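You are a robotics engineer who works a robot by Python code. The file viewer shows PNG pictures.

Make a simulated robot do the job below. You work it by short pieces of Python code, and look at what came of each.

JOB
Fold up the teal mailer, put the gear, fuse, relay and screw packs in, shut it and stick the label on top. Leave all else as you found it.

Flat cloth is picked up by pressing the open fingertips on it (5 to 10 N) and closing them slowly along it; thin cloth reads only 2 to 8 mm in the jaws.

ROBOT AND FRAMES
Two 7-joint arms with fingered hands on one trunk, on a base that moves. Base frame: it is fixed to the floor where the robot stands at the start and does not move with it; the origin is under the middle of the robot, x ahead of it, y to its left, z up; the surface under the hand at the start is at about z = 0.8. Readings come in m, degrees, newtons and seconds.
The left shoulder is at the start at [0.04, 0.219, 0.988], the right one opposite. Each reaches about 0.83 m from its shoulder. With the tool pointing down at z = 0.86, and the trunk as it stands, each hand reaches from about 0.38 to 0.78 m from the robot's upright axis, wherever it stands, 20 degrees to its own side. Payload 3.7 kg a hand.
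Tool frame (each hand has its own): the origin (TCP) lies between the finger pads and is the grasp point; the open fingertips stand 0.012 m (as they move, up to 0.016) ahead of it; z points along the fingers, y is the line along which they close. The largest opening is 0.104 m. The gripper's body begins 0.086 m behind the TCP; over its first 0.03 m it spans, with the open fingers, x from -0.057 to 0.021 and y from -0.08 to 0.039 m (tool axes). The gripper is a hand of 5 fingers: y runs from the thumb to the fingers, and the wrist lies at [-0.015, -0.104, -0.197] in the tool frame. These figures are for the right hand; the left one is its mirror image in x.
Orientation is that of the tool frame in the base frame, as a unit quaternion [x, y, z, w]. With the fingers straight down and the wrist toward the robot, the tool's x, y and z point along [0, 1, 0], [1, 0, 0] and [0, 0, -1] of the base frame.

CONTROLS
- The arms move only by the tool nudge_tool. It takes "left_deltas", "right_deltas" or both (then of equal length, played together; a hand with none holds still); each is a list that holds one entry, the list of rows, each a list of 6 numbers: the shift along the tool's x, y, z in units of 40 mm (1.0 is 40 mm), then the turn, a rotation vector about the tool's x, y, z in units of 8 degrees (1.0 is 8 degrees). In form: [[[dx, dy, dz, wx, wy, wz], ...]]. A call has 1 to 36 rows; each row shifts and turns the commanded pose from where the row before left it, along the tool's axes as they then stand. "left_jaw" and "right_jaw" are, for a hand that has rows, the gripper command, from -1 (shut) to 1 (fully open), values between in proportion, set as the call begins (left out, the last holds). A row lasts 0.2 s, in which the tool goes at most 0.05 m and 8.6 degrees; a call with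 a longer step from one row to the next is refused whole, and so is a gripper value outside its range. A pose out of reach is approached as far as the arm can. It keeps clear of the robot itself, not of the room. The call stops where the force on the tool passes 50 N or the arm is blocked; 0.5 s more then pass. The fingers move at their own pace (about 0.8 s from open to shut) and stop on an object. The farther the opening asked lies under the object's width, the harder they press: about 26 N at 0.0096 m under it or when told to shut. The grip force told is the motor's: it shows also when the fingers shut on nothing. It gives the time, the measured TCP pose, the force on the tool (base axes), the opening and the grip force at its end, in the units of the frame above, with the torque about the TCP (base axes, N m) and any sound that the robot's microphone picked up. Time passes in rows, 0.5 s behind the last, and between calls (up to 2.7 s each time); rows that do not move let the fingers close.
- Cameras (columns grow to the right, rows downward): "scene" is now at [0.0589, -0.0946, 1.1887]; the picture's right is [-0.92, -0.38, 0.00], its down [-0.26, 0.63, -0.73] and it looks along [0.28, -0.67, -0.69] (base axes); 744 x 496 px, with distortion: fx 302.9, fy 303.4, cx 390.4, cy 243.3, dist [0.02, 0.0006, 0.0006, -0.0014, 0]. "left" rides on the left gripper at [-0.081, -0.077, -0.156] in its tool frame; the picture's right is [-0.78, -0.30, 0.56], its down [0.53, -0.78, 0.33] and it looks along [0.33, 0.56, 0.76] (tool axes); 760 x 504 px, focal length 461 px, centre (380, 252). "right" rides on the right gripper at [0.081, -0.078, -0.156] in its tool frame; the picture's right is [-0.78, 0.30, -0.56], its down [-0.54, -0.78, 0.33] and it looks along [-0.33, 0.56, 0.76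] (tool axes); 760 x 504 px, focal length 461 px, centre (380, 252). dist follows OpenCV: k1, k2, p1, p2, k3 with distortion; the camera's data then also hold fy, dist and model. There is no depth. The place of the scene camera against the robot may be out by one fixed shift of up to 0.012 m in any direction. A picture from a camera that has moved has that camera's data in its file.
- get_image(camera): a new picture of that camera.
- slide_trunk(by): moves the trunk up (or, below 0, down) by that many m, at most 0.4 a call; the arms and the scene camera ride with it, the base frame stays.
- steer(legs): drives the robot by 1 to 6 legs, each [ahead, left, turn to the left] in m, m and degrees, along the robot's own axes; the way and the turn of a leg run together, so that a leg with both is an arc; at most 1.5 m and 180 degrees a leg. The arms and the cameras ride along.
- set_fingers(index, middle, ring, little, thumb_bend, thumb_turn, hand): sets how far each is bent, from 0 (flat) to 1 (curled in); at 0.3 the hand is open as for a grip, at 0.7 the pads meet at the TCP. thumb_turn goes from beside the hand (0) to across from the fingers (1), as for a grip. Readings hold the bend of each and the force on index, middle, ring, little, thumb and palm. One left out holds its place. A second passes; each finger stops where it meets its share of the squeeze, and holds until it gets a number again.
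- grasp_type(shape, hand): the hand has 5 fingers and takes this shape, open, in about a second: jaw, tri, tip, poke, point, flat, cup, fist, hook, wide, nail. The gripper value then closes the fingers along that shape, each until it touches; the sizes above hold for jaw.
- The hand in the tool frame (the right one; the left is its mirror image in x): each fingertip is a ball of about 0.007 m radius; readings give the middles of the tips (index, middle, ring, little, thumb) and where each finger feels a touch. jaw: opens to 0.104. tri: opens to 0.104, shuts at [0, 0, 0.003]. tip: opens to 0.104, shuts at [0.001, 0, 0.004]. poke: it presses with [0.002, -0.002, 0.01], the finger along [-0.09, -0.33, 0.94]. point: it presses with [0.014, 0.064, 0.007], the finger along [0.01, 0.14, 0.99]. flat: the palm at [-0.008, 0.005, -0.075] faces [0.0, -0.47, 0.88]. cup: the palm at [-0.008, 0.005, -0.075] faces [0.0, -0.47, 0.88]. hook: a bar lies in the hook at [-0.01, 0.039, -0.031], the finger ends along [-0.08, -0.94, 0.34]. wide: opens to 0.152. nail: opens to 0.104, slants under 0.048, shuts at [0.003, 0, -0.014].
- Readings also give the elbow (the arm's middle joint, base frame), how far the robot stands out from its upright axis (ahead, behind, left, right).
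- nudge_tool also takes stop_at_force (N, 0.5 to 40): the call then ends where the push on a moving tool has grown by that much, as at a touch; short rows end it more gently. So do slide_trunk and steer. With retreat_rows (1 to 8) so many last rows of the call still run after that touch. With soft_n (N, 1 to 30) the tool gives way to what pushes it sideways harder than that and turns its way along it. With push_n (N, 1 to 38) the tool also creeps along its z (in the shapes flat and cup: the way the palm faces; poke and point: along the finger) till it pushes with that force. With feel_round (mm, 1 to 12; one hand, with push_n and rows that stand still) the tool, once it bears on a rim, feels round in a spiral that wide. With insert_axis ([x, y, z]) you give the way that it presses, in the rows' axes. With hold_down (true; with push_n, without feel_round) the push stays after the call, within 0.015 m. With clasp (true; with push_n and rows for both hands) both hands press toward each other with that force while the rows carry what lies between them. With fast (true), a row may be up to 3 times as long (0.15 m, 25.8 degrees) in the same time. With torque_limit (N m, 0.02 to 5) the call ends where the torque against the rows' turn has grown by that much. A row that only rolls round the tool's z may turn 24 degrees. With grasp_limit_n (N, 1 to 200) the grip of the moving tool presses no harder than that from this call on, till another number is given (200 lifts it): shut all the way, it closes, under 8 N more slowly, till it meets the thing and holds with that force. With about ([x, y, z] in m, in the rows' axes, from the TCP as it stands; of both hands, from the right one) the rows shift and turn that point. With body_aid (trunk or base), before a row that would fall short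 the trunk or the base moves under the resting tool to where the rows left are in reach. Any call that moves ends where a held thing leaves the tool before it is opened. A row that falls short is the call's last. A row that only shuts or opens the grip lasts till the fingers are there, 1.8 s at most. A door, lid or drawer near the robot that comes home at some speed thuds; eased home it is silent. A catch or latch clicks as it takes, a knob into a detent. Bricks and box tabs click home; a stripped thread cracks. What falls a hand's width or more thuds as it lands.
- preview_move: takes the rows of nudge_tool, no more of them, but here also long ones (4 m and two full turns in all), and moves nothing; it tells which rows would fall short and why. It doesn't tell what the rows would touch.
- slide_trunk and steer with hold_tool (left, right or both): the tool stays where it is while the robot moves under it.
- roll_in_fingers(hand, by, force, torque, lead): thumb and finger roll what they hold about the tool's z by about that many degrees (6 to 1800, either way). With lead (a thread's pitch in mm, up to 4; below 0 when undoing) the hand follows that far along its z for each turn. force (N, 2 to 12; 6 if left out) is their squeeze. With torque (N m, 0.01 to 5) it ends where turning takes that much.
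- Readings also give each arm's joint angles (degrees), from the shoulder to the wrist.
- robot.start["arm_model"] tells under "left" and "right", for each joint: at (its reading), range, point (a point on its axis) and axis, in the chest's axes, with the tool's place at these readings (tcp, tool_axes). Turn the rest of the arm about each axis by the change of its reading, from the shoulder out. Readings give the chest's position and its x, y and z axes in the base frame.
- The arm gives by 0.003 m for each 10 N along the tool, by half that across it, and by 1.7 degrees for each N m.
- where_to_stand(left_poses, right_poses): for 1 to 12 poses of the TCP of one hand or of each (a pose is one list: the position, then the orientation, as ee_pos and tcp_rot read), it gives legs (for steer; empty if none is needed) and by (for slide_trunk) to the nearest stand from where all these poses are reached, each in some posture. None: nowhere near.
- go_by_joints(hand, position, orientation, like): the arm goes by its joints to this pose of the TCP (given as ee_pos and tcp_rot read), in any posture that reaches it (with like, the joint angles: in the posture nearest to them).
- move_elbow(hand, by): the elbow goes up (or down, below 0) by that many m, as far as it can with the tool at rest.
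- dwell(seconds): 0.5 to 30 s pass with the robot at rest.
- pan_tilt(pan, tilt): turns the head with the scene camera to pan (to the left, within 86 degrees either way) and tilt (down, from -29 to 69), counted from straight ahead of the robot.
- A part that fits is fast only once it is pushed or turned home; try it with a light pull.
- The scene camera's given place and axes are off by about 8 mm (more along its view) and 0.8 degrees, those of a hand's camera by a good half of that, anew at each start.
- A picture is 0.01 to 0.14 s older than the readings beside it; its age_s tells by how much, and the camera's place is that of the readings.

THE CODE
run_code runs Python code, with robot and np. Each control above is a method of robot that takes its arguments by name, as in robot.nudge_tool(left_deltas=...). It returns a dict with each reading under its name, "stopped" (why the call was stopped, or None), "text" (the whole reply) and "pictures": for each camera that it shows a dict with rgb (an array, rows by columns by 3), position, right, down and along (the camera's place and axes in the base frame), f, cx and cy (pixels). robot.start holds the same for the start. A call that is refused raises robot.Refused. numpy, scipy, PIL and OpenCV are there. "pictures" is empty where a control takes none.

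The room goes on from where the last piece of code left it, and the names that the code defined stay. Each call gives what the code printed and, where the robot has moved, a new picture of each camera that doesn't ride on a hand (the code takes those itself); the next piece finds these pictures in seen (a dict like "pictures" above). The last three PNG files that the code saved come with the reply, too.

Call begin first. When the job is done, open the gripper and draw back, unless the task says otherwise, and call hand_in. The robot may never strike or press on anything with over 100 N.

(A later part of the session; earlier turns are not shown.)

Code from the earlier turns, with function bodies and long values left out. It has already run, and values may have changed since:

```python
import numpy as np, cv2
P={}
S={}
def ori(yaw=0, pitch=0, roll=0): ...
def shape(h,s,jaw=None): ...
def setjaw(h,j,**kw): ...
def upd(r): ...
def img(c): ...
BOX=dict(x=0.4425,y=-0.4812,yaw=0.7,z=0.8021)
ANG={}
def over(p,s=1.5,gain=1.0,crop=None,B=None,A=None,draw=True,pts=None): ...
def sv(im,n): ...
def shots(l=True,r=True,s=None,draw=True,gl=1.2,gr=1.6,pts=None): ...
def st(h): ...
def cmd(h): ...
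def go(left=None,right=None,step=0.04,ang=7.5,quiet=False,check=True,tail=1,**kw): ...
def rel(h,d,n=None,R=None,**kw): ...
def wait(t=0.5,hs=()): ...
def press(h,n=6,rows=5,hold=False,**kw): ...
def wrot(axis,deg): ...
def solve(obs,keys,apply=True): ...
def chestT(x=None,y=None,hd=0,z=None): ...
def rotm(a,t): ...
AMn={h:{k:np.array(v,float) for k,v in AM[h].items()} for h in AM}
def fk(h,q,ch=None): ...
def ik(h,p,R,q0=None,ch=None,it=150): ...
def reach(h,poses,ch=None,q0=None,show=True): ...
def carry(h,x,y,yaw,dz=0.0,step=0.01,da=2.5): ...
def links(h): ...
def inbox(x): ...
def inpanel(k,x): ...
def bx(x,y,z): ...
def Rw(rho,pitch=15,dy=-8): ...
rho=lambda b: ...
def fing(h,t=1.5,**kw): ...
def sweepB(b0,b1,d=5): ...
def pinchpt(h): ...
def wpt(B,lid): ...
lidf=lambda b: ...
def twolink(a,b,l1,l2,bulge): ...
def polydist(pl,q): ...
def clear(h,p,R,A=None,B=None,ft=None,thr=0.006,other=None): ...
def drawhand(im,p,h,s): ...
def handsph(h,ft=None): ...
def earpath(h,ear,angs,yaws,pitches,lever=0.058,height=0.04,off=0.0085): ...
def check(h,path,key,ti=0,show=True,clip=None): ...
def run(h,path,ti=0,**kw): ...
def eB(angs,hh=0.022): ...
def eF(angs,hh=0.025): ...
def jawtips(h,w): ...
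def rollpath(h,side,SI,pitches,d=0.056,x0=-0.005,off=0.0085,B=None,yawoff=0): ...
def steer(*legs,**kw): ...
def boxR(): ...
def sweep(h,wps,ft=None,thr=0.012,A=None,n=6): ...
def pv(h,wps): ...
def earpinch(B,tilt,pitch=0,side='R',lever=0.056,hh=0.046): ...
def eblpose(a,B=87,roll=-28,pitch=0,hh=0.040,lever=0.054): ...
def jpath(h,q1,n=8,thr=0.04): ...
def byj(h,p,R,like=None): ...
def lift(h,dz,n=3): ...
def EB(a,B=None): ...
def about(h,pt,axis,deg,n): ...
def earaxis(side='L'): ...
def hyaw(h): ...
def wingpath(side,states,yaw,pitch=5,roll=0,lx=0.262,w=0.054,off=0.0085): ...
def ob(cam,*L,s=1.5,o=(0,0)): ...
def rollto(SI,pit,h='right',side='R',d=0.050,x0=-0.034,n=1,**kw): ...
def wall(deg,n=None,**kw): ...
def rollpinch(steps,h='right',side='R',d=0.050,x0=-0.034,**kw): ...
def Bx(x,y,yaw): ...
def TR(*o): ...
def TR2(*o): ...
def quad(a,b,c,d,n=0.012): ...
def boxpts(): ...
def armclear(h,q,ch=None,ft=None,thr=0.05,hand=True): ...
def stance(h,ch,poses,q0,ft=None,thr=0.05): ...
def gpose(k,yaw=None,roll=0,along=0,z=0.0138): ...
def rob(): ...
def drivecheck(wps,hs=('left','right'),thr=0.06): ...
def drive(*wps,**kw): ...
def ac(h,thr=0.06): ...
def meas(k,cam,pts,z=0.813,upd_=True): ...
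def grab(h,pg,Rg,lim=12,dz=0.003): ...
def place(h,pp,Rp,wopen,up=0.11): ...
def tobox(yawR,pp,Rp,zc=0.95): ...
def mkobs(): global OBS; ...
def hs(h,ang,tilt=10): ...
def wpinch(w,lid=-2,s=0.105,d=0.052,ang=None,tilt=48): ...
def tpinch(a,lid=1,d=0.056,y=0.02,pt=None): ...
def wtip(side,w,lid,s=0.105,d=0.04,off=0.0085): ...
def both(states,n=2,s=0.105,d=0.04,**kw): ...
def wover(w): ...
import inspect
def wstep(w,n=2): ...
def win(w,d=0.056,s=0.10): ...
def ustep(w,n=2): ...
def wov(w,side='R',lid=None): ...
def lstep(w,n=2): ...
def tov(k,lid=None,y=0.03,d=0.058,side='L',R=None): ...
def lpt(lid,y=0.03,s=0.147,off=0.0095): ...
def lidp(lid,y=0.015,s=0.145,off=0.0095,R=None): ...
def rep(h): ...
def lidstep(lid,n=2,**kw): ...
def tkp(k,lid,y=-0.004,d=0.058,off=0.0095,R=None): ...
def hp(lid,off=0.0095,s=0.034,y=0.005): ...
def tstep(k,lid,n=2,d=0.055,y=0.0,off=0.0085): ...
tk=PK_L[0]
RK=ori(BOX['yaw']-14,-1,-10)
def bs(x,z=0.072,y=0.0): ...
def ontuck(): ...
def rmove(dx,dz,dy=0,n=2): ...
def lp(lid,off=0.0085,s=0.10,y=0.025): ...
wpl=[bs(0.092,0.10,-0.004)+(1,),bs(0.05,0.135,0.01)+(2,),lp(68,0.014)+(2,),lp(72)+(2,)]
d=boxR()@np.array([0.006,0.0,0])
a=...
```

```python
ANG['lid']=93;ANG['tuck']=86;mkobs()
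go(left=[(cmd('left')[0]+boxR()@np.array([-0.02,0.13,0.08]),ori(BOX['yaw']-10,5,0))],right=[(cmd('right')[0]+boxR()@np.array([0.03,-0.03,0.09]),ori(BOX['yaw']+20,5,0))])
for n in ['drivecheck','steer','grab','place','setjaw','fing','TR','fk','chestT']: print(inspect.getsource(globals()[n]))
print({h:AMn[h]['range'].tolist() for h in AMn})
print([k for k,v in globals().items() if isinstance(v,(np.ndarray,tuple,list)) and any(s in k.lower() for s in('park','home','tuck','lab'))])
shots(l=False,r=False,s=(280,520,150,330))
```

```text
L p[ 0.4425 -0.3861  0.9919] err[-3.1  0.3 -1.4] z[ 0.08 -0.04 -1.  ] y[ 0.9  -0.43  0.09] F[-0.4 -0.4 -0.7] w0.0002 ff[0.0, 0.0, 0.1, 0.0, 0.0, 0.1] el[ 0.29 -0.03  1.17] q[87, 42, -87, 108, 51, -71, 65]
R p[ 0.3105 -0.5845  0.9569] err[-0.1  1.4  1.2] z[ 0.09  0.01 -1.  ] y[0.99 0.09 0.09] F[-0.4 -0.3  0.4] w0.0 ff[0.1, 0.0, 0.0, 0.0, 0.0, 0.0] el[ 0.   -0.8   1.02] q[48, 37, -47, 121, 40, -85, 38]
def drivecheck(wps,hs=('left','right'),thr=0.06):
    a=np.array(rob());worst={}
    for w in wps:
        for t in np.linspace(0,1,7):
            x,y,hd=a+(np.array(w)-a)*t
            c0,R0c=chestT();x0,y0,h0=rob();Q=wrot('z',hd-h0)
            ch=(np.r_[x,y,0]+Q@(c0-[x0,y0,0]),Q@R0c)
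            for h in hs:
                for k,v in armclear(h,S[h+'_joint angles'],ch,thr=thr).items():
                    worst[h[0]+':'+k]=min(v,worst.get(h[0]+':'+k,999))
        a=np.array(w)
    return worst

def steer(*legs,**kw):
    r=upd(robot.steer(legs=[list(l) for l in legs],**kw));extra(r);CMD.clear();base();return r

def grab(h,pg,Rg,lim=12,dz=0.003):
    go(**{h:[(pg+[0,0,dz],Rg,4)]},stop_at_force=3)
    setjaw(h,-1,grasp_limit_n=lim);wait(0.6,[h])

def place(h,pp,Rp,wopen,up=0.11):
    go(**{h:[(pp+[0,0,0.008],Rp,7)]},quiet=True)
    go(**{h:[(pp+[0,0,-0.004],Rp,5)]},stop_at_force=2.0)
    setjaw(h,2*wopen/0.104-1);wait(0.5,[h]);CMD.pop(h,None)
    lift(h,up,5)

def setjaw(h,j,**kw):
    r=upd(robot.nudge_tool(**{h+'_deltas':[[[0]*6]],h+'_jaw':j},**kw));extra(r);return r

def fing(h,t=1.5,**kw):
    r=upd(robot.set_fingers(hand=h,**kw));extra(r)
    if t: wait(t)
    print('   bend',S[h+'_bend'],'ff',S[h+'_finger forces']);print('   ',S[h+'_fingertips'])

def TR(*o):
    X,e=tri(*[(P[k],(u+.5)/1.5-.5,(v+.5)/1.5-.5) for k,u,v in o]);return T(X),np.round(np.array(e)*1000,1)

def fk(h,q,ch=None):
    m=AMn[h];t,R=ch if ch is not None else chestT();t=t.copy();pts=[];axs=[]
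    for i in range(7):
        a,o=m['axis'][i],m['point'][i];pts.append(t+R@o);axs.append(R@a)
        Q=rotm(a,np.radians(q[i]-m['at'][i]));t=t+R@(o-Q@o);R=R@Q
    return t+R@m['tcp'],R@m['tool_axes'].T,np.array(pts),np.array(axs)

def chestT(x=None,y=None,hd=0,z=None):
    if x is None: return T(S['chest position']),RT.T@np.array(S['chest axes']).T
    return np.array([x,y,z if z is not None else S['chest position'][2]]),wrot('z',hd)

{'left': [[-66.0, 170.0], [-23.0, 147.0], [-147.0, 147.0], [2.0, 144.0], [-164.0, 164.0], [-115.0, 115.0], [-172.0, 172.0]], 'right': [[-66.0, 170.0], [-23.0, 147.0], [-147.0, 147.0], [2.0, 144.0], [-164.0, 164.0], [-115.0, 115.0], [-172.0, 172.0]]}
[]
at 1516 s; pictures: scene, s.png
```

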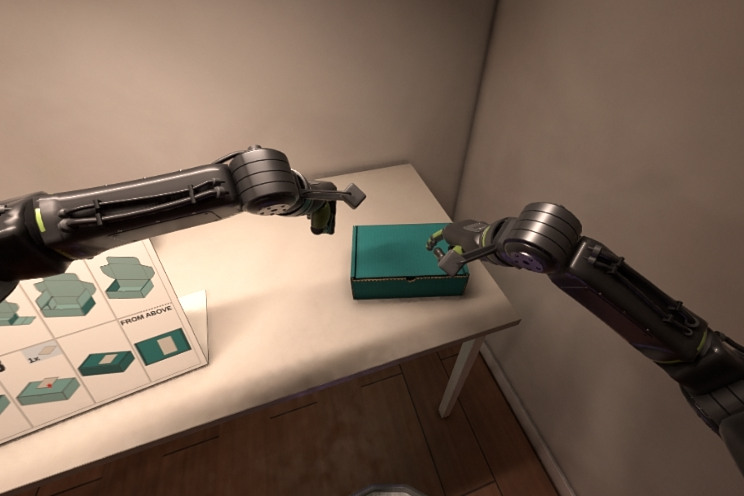

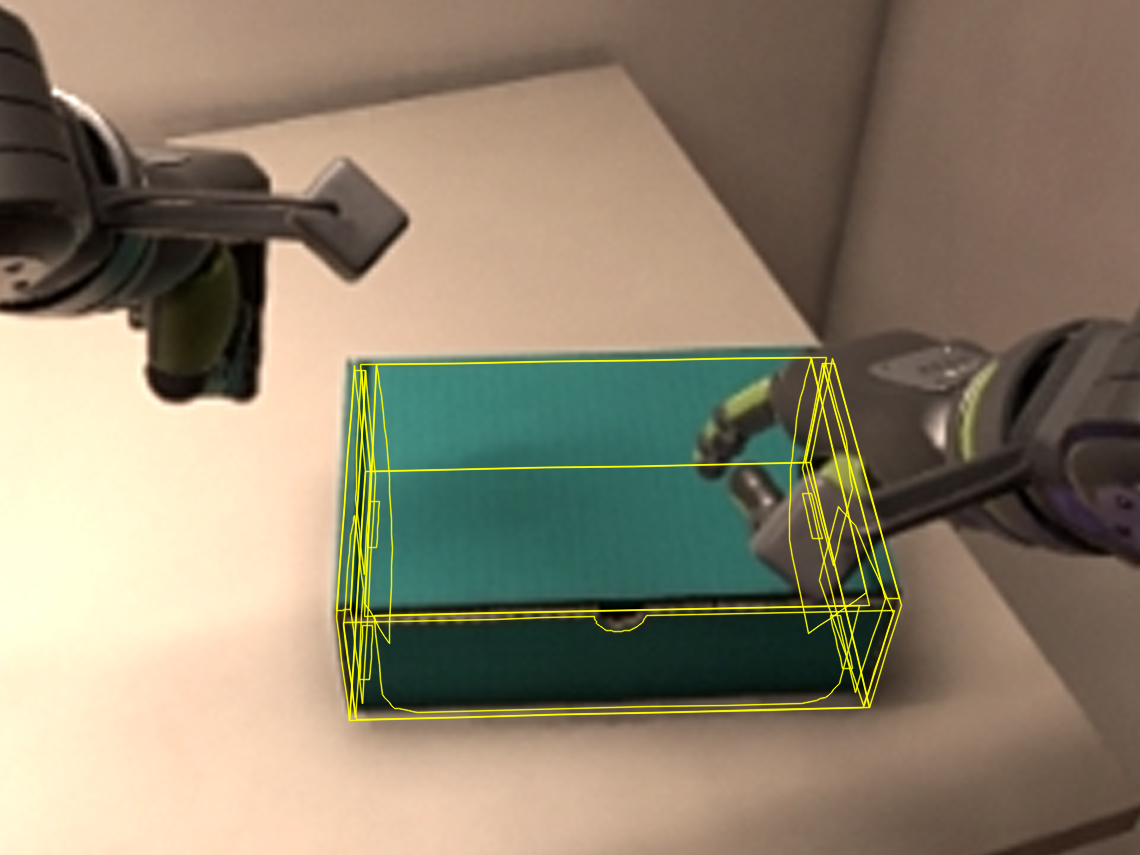

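```python
LA=7.5;lu=wrot('z',LA)@[1,0,0];lv=wrot('z',LA)@[0,1,0];LC=np.array([0.660,0.083,0.876])
G=LC+0.016*lu+0.018*lv
def PU(phi,tilt=0,roll=0):
    # palm up: z along heading phi (tilt>0: pointing down), y down
    R=np.array([[0,0,1],[-1,0,0],[0,-1,0.]])
    return wrot('z',phi)@wrot('y',tilt)@wrot('x',roll)@R
print(PU(90),np.linalg.det(PU(90)))
rng=np.random.default_rng(0)
def allik(h,p,R,ch,n=40,ft=None):
    rg=AMn[h]['range'];out=[]
    for i in range(n):
        q0=np.array([50,35,-30,90,0,0,0.])+rng.uniform(-1,1,7)*[40,30,50,30,150,100,160]
        q,e,pts=ik(h,p,R,q0,ch)
        if e<0.001:
            m=np.minimum(q-rg[:,0],rg[:,1]-q).min();c=armclear(h,q,ch,ft,0.05)
            c={k:v for k,v in c.items() if not k.startswith('hand/')}
            out.append((min(list(c.values())+[50]),round(m),np.round(q).astype(int).tolist(),np.round(pts[3],2),c))
    return sorted(out,key=lambda r:(-min(r[0],40),-r[1]))
for st_ in ((0.035,-0.2,30,1.15),(0.035,-0.12,42,1.2)):
    ch=chestT(*st_)
    for nm,R in (('PU90',PU(90)),('PU75',PU(75)),('TB',ori(90,62))):
        print(st_,nm)
        for r in allik('right',G,R,ch,ft=jawtips('right',0.02))[:4]: print('    ',r)
```

```text
[[ 1.  0.  0.]
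 [-0.  0.  1.]
 [ 0. -1.  0.]] 1.0
(0.035, -0.2, 30, 1.15) PU90
     (50, 43, [73, 22, -90, 45, -47, 38, -66], array([ 0.48, -0.31,  1.06]), {})
     (50, 43, [65, 20, -68, 45, -71, 45, -60], array([ 0.46, -0.31,  1.03]), {})
     (50, 43, [64, 20, -66, 45, -73, 46, -60], array([ 0.46, -0.31,  1.03]), {})
     (50, 43, [64, 20, -66, 45, 107, -46, 120], array([ 0.46, -0.31,  1.03]), {})
(0.035, -0.2, 30, 1.15) PU75
     (50, 49, [74, 26, -95, 62, -80, 21, -21], array([ 0.48, -0.33,  1.07]), {})
     (50, 49, [66, 26, -78, 62, -94, 29, -20], array([ 0.47, -0.34,  1.03]), {})
     (50, 49, [66, 26, -78, 62, -94, 29, -20], array([ 0.47, -0.34,  1.03]), {})
     (50, 49, [69, 26, -85, 62, -88, 25, -20], array([ 0.48, -0.34,  1.05]), {})
(0.035, -0.2, 30, 1.15) TB
(0.035, -0.12, 42, 1.2) PU90
     (50, 67, [48, 51, -62, 69, -64, 37, -63], array([ 0.49, -0.32,  1.06]), {})
     (50, 67, [43, 49, -52, 69, -72, 41, -60], array([ 0.48, -0.32,  1.05]), {})
     (50, 67, [37, 45, -39, 69, -82, 47, -58], array([ 0.47, -0.31,  1.02]), {})
     (50, 67, [52, 52, -69, 69, -59, 34, -65], array([ 0.49, -0.32,  1.08]), {})
(0.035, -0.12, 42, 1.2) PU75
     (50, 62, [40, 52, -56, 82, -101, 26, -20], array([ 0.48, -0.34,  1.05]), {})
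     (50, 51, [25, 38, -23, 82, -113, 44, -30], array([ 0.43, -0.32,  0.98]), {})
     (50, 47, [68, 55, -100, 82, -82, 8, -19], array([ 0.51, -0.32,  1.13]), {})
     (50, 38, [74, 54, -109, 82, -71, 5, -26], array([ 0.52, -0.31,  1.14]), {})
(0.035, -0.12, 42, 1.2) TB
     (28, 33, [47, 37, -67, 35, 13, 64, 50], array([ 0.48, -0.25,  1.03]), {'fore/table': 28, 'wrist/table': 28})
     (28, 33, [36, 21, 7, 35, 117, -73, -109], array([ 0.43, -0.21,  0.97]), {'elbow/card': 36, 'fore/table': 28, 'wrist/table': 28})
     (28, 33, [48, 37, -70, 35, 16, 65, 50], array([ 0.48, -0.25,  1.03]), {'fore/table': 28, 'wrist/table': 28})
     (28, 33, [36, 23, -2, 35, -53, 71, 69], array([ 0.43, -0.22,  0.98]), {'elbow/card': 45, 'fore/table': 28, 'wrist/table': 28})
at 1516 s; pictures: none, as the robot has not moved
```

```python
x,y,hd=rob()
print(drivecheck([(-0.30,-0.33,-10)]))
drive((-0.30,-0.33,-10))
def rf(x,y,z):
    X,Y,H=rob();return np.r_[X,Y,0]+wrot('z',H)@[x,y,z]
H=rob()[2]
wpl=[(rf(0.42,0.22,0.98),ori(H+5,5)),(rf(0.28,0.36,0.95),ori(H+25,0)),(rf(0.16,0.42,0.88),ori(H+40,-5))]
print(pv('left',wpl));stance('left',chestT(),wpl,S['left_joint angles'],thr=0.1)
```

```text
{}
base [-0.2946 -0.33  ] -9.900000000000002 chest z 1.181 [0.587, 0.331, 0.478, 0.476]
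left hand would fall short: row 7, 8, 9, 10, 11, 12, 13, 14 (row 7: joint 4 at its end (1 is at the shoulder); short by 0.031 m and 3.0 degrees; the last pose is in reach with the trunk moved by -0.3 m; with body_aid the robot loo
  err0.000 [ 85  64 -88 137  46 -81  80] sh [-0.22 -0.12  1.18] el [-0.02  0.13  1.17] wr [ 0.04 -0.16  1.17] {}
  err0.045 [ 64 103 -75 142  53 -66  74] sh [-0.22 -0.12  1.18] el [-0.22  0.2   1.21] wr [-0.02 -0.01  1.15] {}
  err0.042 [  63  127 -109  142   29  -41   85] sh [-0.22 -0.12  1.18] el [-0.34  0.17  1.25] wr [-0.13  0.07  1.07] {}
at 1518 s; pictures: scene
```

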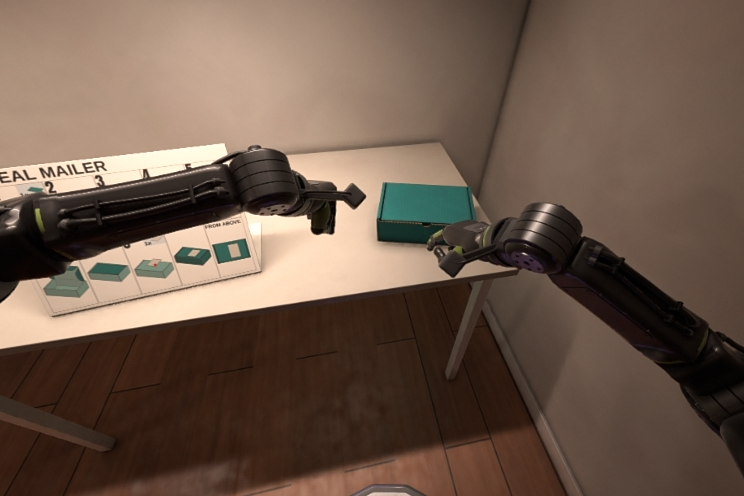

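```python
Rv=ori(-12,27);cam=np.array([0.09,0.0,1.02]);pvw=cam+Rv@np.array([0.081,0.077,0.156])
print(pvw)
wpl=[(np.array([0.20,-0.20,0.99]),ori(-15,15)),(pvw+[-0.03,0,0.02],Rv),(pvw,Rv)]
print(pv('left',wpl));stance('left',chestT(),wpl,S['left_joint angles'],thr=0.1)
go(left=wpl);ac('left',0.12)
P['l']=img('left');sv(over(P['l'],gain=1.0,draw=False),'l.png')
```

```text
[0.2432 0.0502 0.916 ]
every row is in reach
  err0.000 [ 83  66 -88 133  36 -67  72] sh [-0.22 -0.12  1.18] el [-0.03  0.13  1.16] wr [ 0.06 -0.15  1.15] {}
  err0.000 [  80  101 -105  115    7  -12   79] sh [-0.22 -0.12  1.18] el [-0.21  0.2   1.18] wr [0.04 0.1  1.06] {}
  err0.000 [  87   95 -113  108   -3  -11   90] sh [-0.22 -0.12  1.18] el [-0.18  0.19  1.17] wr [0.07 0.1  1.04] {}
L p[0.2436 0.0505 0.913 ] err[ 0.4  0.3 -3. ] z[ 0.44 -0.1  -0.89] y[ 0.87 -0.19  0.45] F[0.6 0.1 0.9] w0.0002 ff[0.0, 0.0, 0.0, 0.1, 0.0, 0.0] el[-0.18  0.19  1.17] q[78, 96, -103, 109, 3, -11, 84]
   arm left {'hand/card': 112}
at 1522 s; pictures: scene, l.png
```

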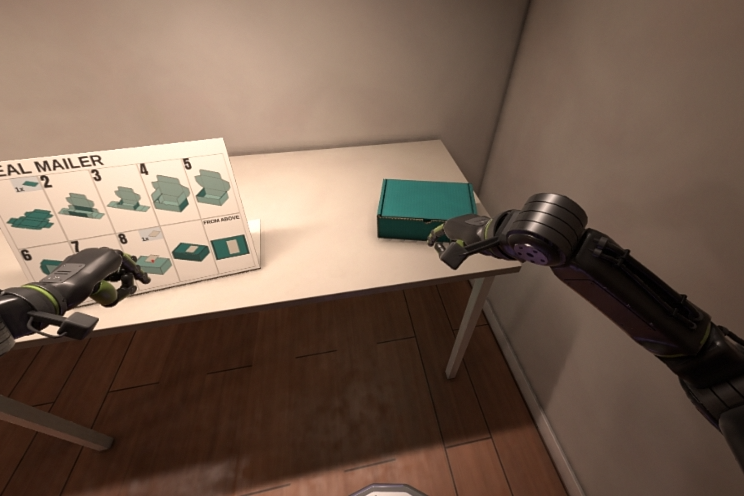

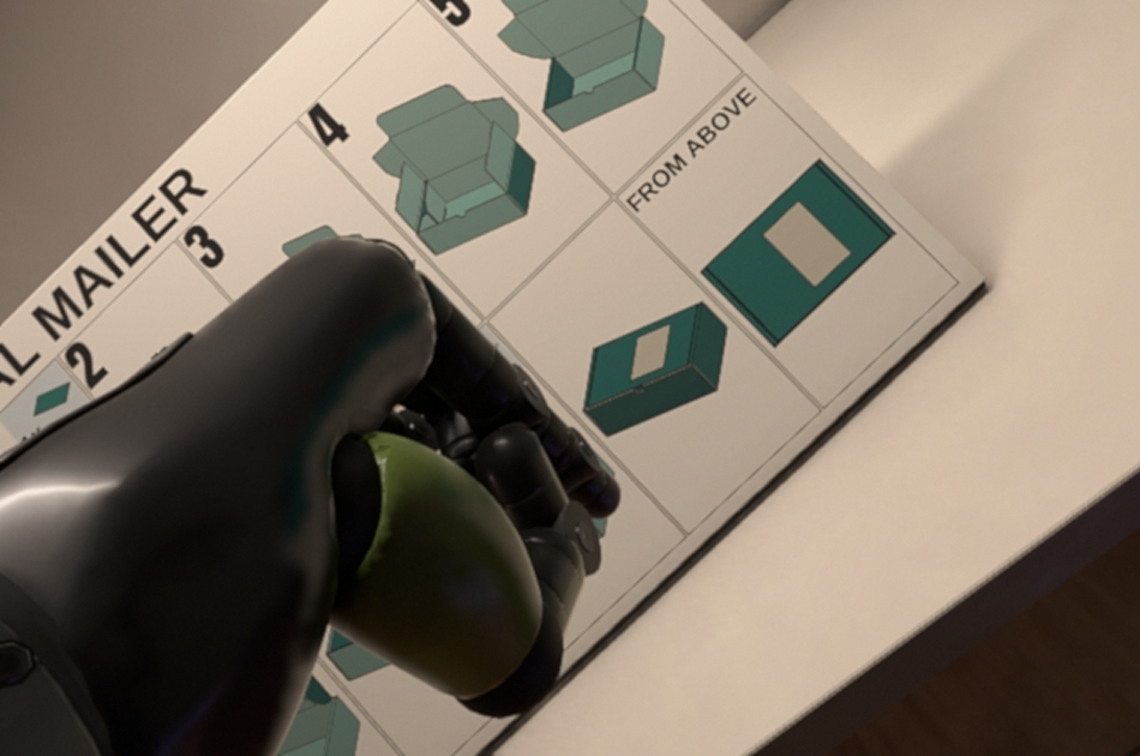

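```python
src=(np.array([[701,272],[820,159],[895,234],[776,347]],np.float32)+.5)/1.5-.5
sc=3000;dst=np.array([[60,60],[60+0.253*sc,60],[60+0.253*sc,60+0.167*sc],[60,60+0.167*sc]],np.float32)
Hm=cv2.getPerspectiveTransform(src,dst)
im=cv2.warpPerspective(P['l']['rgb'],Hm,(880,620),flags=cv2.INTER_CUBIC);sv(np.clip(im*1.3,0,255).astype(np.uint8),'a.png')
g=im[:,:,0].astype(float);m=(g>95);m[:75]=0;m[-75:]=0;m[:,:75]=0;m[:,-75:]=0
ys,xs=np.nonzero(m);print('label centre from box centre: right %.4f, back %.4f'%((xs.mean()-60)/sc-0.1265,0.0835-(ys.mean()-60)/sc),'size',(np.percentile(xs,99.5)-np.percentile(xs,.5))/sc,(np.percentile(ys,99.5)-np.percentile(ys,.5))/sc)
sv(over(P['l'],s=5,crop=(370,510,180,300),gain=1.4,draw=False),'b.png')
```

```text
label centre from box centre: right 0.0194, back 0.0017 size 0.07566666666666666 0.11533333333333333
at 1522 s; pictures: a.png, b.png
```

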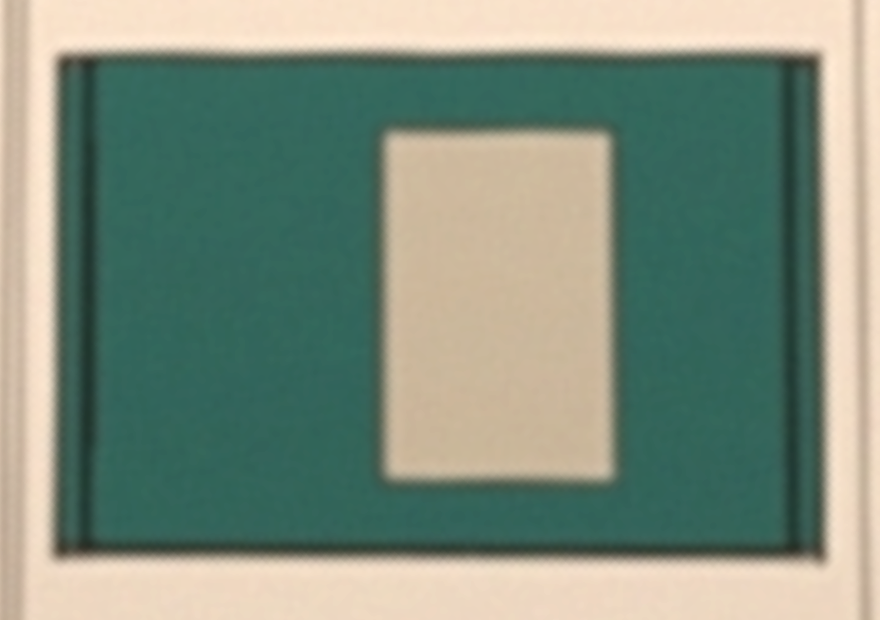

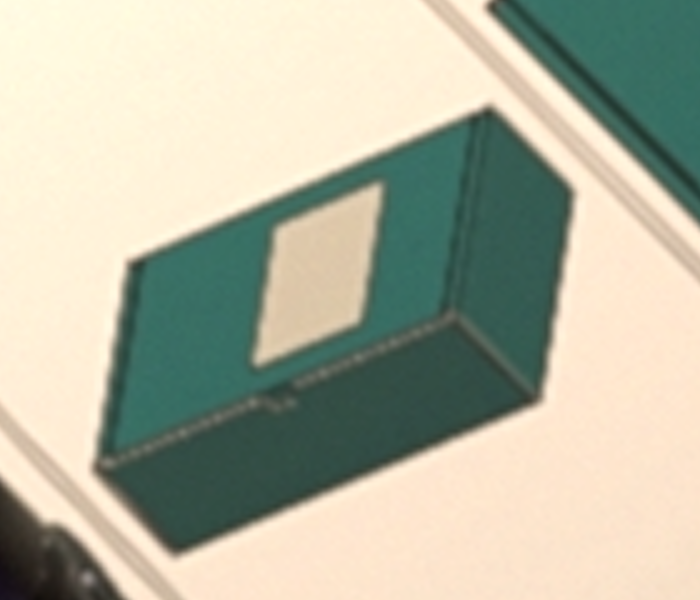

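```python
LTGT=(0.002,-0.0195)
qpark=[25,30,-20,85,30,-50,10]
p_,R_,pts,_=fk('left',qpark);X,Y,H=rob()
print(np.round(wrot('z',-H)@(p_-[X,Y,0]),3),np.round(R_[:,2],2),np.round(pts[3],2),armclear('left',qpark,thr=0.15))
for q in ([20,35,20,90,30,-50,10],[15,30,35,90,30,-50,10],[15,30,-45,90,30,-50,10]):
    p_,R_,pts,_=fk('left',q);print(q,np.round(wrot('z',-H)@(p_-[X,Y,0]),3),np.round(R_[:,2],2),np.round(wrot('z',-H)@(pts[3]-[X,Y,0]),2))
```

```text
[0.596 0.27  0.79 ] [ 0.2  -0.11 -0.97] [-0.06  0.01  0.92] {'fore/card': 146, 'wrist/card': 146, 'hand/card': 6, 'fore/table': 108, 'cam/table': 111, 'wrist/table': 108}
[20, 35, 20, 90, 30, -50, 10] [0.579 0.537 0.962] [ 0.57 -0.07 -0.82] [0.14 0.41 0.93]
[15, 30, 35, 90, 30, -50, 10] [0.526 0.601 0.938] [ 0.6  -0.09 -0.79] [0.12 0.39 0.91]
[15, 30, -45, 90, 30, -50, 10] [0.41  0.134 0.63 ] [-0.12  0.02 -0.99] [0.12 0.37 0.9 ]
at 1522 s; pictures: none, as the robot has not moved
```

```python
qpark=[5,25,45,95,30,-50,10]
p_,R_,pts,_=fk('left',qpark);print(np.round(wrot('z',-H)@(p_-[X,Y,0]),3),armclear('left',qpark,thr=0.2))
rel('left',[-0.10,0.08,0.04],quiet=True)
byj('left',p_,R_,like=qpark);ac('left',0.2)
STA=(0.035,-0.16,36)
print(drivecheck([(-0.2,-0.25,20),STA],hs=('left',),thr=0.15))
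ch=chestT(*STA,1.18)
qs=stance('right',ch,[(np.array([0.50,-0.30,1.0]),PU(40)),(np.array([0.62,-0.12,0.95]),PU(80)),(G+[-0.005,-0.06,0],PU(88)),(G,PU(88))],[60,30,-60,70,107,-46,120],ft=jawtips('right',0.03))
qs=stance('right',ch,[(np.array([0.50,-0.30,1.0]),PU(40)),(np.array([0.62,-0.12,0.95]),PU(80)),(G+[-0.005,-0.06,0],PU(88)),(G,PU(88))],[60,30,-60,70,-73,46,-60],ft=jawtips('right',0.03))
```

```text
[0.453 0.626 0.888] {'hand/card': 68}
L p[0.2594 0.2079 0.8876] err[ 0.2 -0.7 -0.5] z[ 0.58 -0.06 -0.81] y[0.67 0.59 0.44] F[0.3 0.8 0. ] w0.0002 ff[0.0, 0.1, 0.0, 0.0, 0.0, 0.0] el[-0.16  0.02  0.89] q[4, 26, 45, 94, 31, -49, 10]
   arm left {'hand/card': 67}
{'l:hand/card': 67}
  err0.036 [-64  34  59 142  75 -44 170] sh [ 0.19 -0.31  1.18] el [ 0.12 -0.6   1.06] wr [ 0.37 -0.44  1.09] {}
  err0.000 [-62 100  33 106 145 -18 111] sh [ 0.19 -0.31  1.18] el [ 0.43 -0.52  1.2 ] wr [ 0.57 -0.31  1.05] {}
  err0.100 [-64 137  28  96 162  -8 117] sh [ 0.19 -0.31  1.18] el [ 0.5  -0.35  1.27] wr [ 0.59 -0.15  1.08] {}
  err0.116 [-64 145  29  93 162  -5 124] sh [ 0.19 -0.31  1.18] el [ 0.5  -0.31  1.28] wr [ 0.58 -0.11  1.09] {'fore/card': 45, 'wrist/card': 45}
  err0.036 [  67  130 -106  142 -162    6   59] sh [ 0.19 -0.31  1.18] el [ 0.2  -0.62  1.25] wr [ 0.37 -0.44  1.09] {}
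  err0.000 [ -46  112    8  106 -161  -16   64] sh [ 0.19 -0.31  1.18] el [ 0.45 -0.49  1.25] wr [ 0.57 -0.31  1.05] {}
  err0.071 [ -64  145   13   90 -118  -24   42] sh [ 0.19 -0.31  1.18] el [ 0.5  -0.31  1.28] wr [ 0.61 -0.18  1.05] {}
  err0.103 [ -64  145   21   91 -127  -17   53] sh [ 0.19 -0.31  1.18] el [ 0.5  -0.31  1.28] wr [ 0.6  -0.14  1.07] {}
at 1529 s; pictures: scene
```

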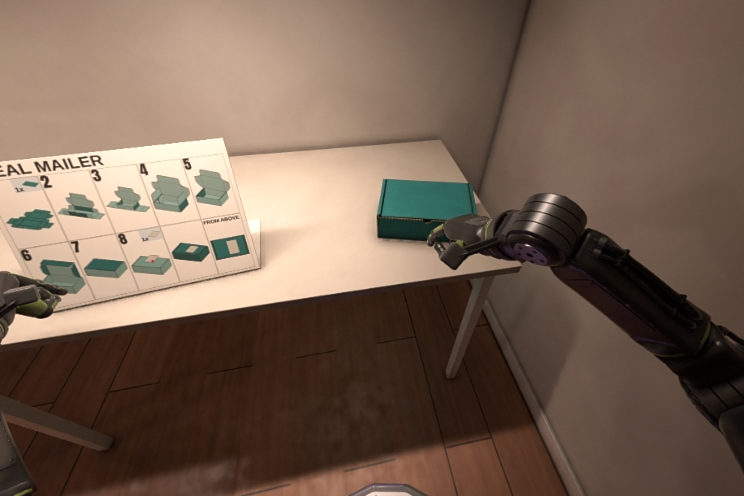

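```python
rel('left',[-0.17,-0.03,-0.02]);ac('left',0.25)
ft3=jawtips('right',0.03)
path=[(G,PU(88)),(G+[0,-0.07,0],PU(88)),(np.array([0.67,-0.06,0.92]),PU(80)),(np.array([0.68,-0.16,0.96]),PU(60))]
qs=stance('right',ch,path,[55,35,-60,60,-70,42,-60],ft=ft3,thr=0.08)
qtrav=np.array(qs)
for w in ((-0.295,-0.33,10),(-0.25,-0.27,20),(-0.15,-0.25,28),(-0.05,-0.2,33),STA):
    c=chestT(*w,1.18);p_,R_,pts,_=fk('right',qtrav,c);print(w,np.round(p_,2),'el',np.round(pts[3],2),armclear('right',qtrav,c,ft3,0.1))
```

```text
L p[0.0903 0.1775 0.8662] err[ 1.1 -1.  -1.9] z[ 0.58 -0.06 -0.81] y[0.68 0.59 0.44] F[-0.1  0.8 -1. ] w0.0002 ff[0.0, 0.0, 0.1, 0.0, 0.0, 0.0] el[-0.32 -0.03  0.88] q[-23, 10, 60, 119, 47, -48, 5]
   arm left {'hand/card': 210}
  err0.000 [ 55  37 -64  61 -74  40 -54] sh [ 0.19 -0.31  1.18] el [ 0.48 -0.32  1.04] wr [ 0.65 -0.09  0.98] {'hand/disp': 5}
  err0.000 [ 50  47 -61  70 -70  40 -58] sh [ 0.19 -0.31  1.18] el [ 0.47 -0.39  1.04] wr [ 0.65 -0.16  0.98] {'hand/disp': 25}
  err0.000 [ 45  67 -60  90 -71  33 -46] sh [ 0.19 -0.31  1.18] el [ 0.45 -0.48  1.09] wr [ 0.62 -0.25  1.02] {}
  err0.000 [ 44  86 -65 108 -94  19  -5] sh [ 0.19 -0.31  1.18] el [ 0.41 -0.55  1.16] wr [ 0.57 -0.32  1.06] {}
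(-0.295, -0.33, 10) [ 0.28 -0.61  0.96] el [-0.13 -0.84  1.16] {'hand/box': 72, 'elbow/rwall': 83, 'upper/rwall': 98}
(-0.25, -0.27, 20) [ 0.37 -0.45  0.96] el [-0.   -0.75  1.16] {'hand/box': 42}
(-0.15, -0.25, 28) [ 0.49 -0.34  0.96] el [ 0.16 -0.69  1.16] {'hand/box': 42}
(-0.05, -0.2, 33) [ 0.59 -0.23  0.96] el [ 0.3  -0.61  1.16] {}
(0.035, -0.16, 36) [ 0.68 -0.16  0.96] el [ 0.41 -0.55  1.16] {}
at 1531 s; pictures: scene
```

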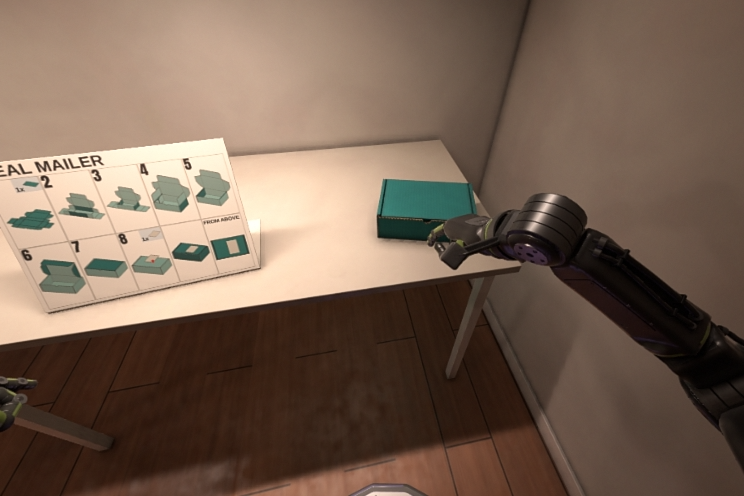

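```python
w=(-0.38,-0.25,20);print(drivecheck([w],thr=0.1))
drive(w)
c=chestT(*STA,1.18);Q=wrot('z',rob()[2]-STA[2]);X,Y,H=rob()
pt=np.r_[X,Y,0]+Q@(np.array([0.68,-0.17,0.99])-[STA[0],STA[1],0]);Rt=Q@PU(62)
q,e,pts=ik('right',pt,Rt,[35,55,-40,100,-95,40,-15]);print(pt,np.round(q),e,np.round(pts[3],2),armclear('right',q,thr=0.15))
q0=np.array(S['right_joint angles'])
for t_ in np.linspace(0,1,7):
    qq=q0+(q-q0)*t_;print(np.round(fk('right',qq)[0],2),armclear('right',qq,thr=0.1))
```

```text
{}
base [-0.3842 -0.2516] 20.1 chest z 1.1675 [0.542, 0.341, 0.624, 0.474]
[ 0.2334 -0.4379  0.99  ] [ 18.  91. -32. 108. -79.  24. -19.] 8.903009293050545e-05 [-0.15 -0.73  1.17] {'hand/box': 146}
[ 0.1  -0.18  0.96] {}
[ 0.2  -0.24  0.98] {}
[ 0.27 -0.31  1.03] {}
[ 0.29 -0.35  1.07] {}
[ 0.28 -0.37  1.09] {}
[ 0.25 -0.38  1.05] {}
[ 0.23 -0.44  0.99] {}
at 1533 s; pictures: scene
```

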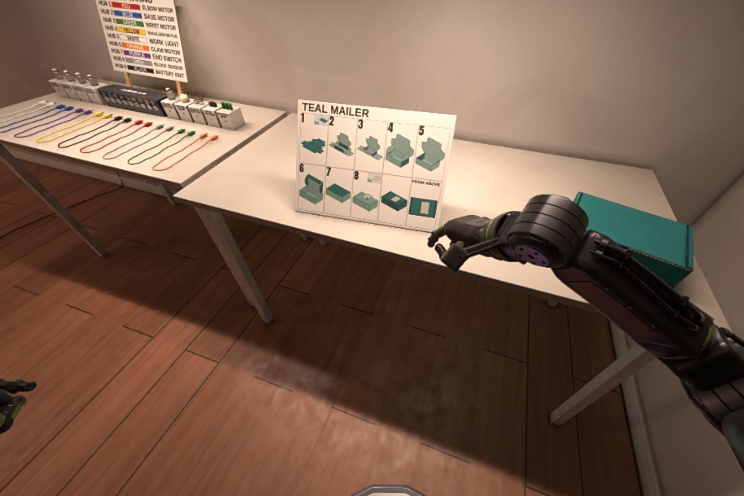

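```python
byj('right',pt,Rt,like=[42,80,-60,108,-92,22,-8])
shape('right','tri');setjaw('right',2*0.034/0.104-1);wait(1.0,['right']);print(np.array(S['right_fingertips']))
wps=[(-0.15,-0.25,28),(-0.05,-0.2,33),STA]
print(drivecheck(wps,thr=0.12))
shots(l=False,r=True,s=None,draw=False,gr=1.1)
```

```text
R p[ 0.2334 -0.4371  0.9903] err[0.  0.8 0.3] z[ 0.69  0.72 -0.  ] y[ 0. -0. -1.] F[0.4 1.2 0.1] w0.0 ff[0.0, 0.0, 0.1, 0.1, 0.1, 0.1] el[-0.15 -0.73  1.17] q[42, 90, -56, 109, -82, 24, -15]
R p[ 0.2335 -0.437   0.9904] err[0.1 0.9 0.4] z[0.7  0.72 0.  ] y[ 0. -0. -1.] F[-0.4 -0.1  0.2] w0.0348 ff[0.0, 0.1, 0.0, 0.1, 0.1, 0.0] el[-0.15 -0.74  1.16] q[42, 90, -56, 109, -82, 24, -15]
[[ 0.0095  0.0247  0.0043]
 [-0.0094  0.0235  0.0034]
 [-0.0246 -0.0072 -0.0558]
 [-0.037  -0.008  -0.0609]
 [-0.0002 -0.0257  0.0025]]
{'r:hand/box': 58}
at 1541 s; pictures: scene, r.png
```

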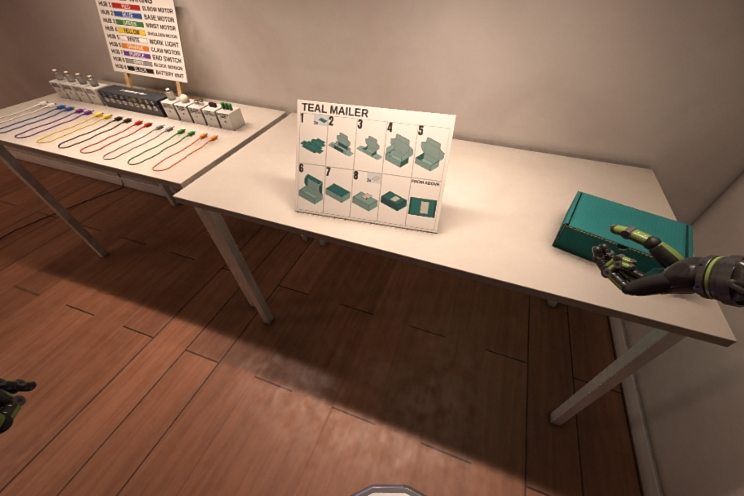

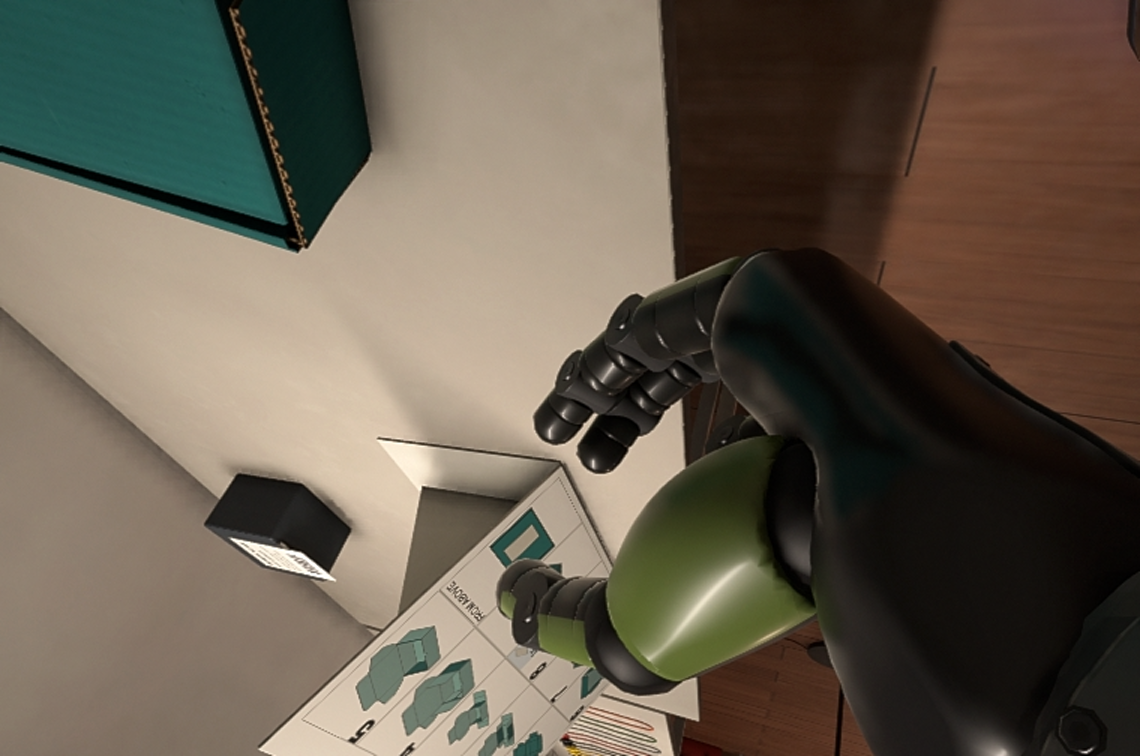

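```python
drive((-0.15,-0.25,28));st('right');ac('right',0.12)
print(drivecheck([(-0.05,-0.2,33),STA],thr=0.12))
drive((-0.05,-0.2,33),STA);st('right');ac('right',0.15);ac('left',0.2)
upd(robot.pan_tilt(pan=-20,tilt=35))
shots(l=False,r=True,s=None,draw=False,gr=1.1,pts=[LC,LC+0.111*lu,LC+0.077*lv,LC+0.111*lu+0.077*lv])
```

```text
base [-0.1526 -0.2483] 28.1 chest z 1.1676 [0.537, 0.341, 0.622, 0.597]
R p[ 0.4875 -0.3477  0.9891] z[0.59 0.81 0.  ] y[ 0.  0. -1.] F[ 0.  -0.5  0.4] w0.0348 ff[0.1, 0.0, 0.0, 0.0, 0.1, 0.1] el[ 0.15 -0.69  1.16] q[42, 90, -56, 109, -82, 24, -15]
   arm right {'hand/box': 67}
{'r:hand/box': 67}
base [ 0.0353 -0.1588] 35.7 chest z 1.1684 [0.538, 0.341, 0.622, 0.597]
R p[ 0.6828 -0.1723  0.988 ] z[ 0.47  0.88 -0.  ] y[-0. -0. -1.] F[0.6 0.6 0.2] w0.0348 ff[0.0, 0.1, 0.0, 0.0, 0.0, 0.0] el[ 0.4  -0.56  1.16] q[42, 90, -56, 109, -82, 24, -15]
   arm right {}
   arm left {}
at 1547 s; pictures: scene, r.png
```

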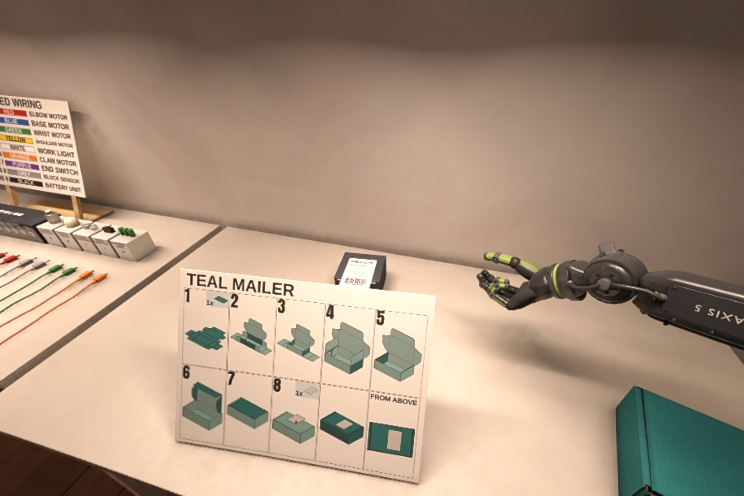

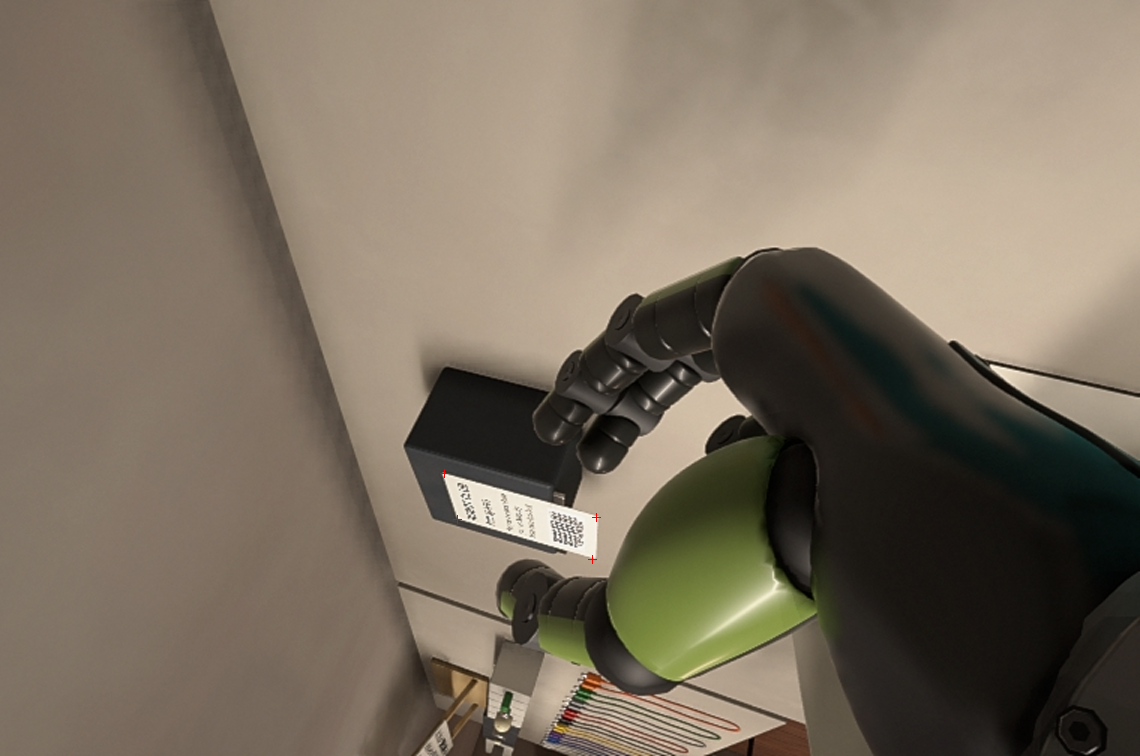

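```python
LV={}
wp=[(np.array([0.675,-0.08,0.96]),PU(80)),(np.array([0.675,0.02,0.945]),PU(86))]
print(pv('right',wp));stance('right',chestT(),wp,S['right_joint angles'],thr=0.08)
go(right=wp);ac('right',0.1);wait(0.6)
LP=[LC,LC+0.111*lu,LC+0.077*lv,LC+0.111*lu+0.077*lv]
P['a']=img('right');sv(over(P['a'],s=3,gain=1.15,draw=False,pts=LP,crop=(160,540,170,450)),'a.png')
go(right=[(np.array([0.66,0.0,0.885]),PU(88))]);ac('right',0.1);wait(0.6)
P['b']=img('right');sv(over(P['b'],s=3,gain=1.15,draw=False,pts=LP,crop=(130,510,220,504)),'b.png')
```

```text
every row is in reach
  err0.000 [ 46  71 -53  94 -72  40 -41] sh [ 0.19 -0.32  1.17] el [ 0.44 -0.5   1.09] wr [ 0.63 -0.27  1.06] {}
  err0.000 [ 53  53 -56  82 -79  45 -41] sh [ 0.19 -0.32  1.17] el [ 0.48 -0.41  1.06] wr [ 0.65 -0.18  1.05] {'hand/disp': 56}
R p[0.6759 0.0188 0.9442] err[ 0.9 -1.2 -0.8] z[ 0.07  1.   -0.  ] y[ 0. -0. -1.] F[-0.3 -0.   0.2] w0.0348 ff[0.0, 0.0, 0.0, 0.1, 0.0, 0.1] el[ 0.48 -0.42  1.06] q[53, 53, -56, 82, -80, 46, -41]
   arm right {'hand/disp': 57}
R p[ 0.6592 -0.0007  0.8849] err[-0.8 -0.7 -0.1] z[0.04 1.   0.  ] y[-0.01  0.   -1.  ] F[-0.7  1.   0.1] w0.035 ff[0.1, 0.0, 0.0, 0.0, 0.0, 0.0] el[ 0.46 -0.43  1.03] q[44, 54, -54, 81, -75, 42, -52]
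   arm right {'hand/card': 87, 'hand/disp': 62, 'elbow/box': 78, 'upper/box': 93}
at 1551 s; pictures: scene, a.png, b.png
```

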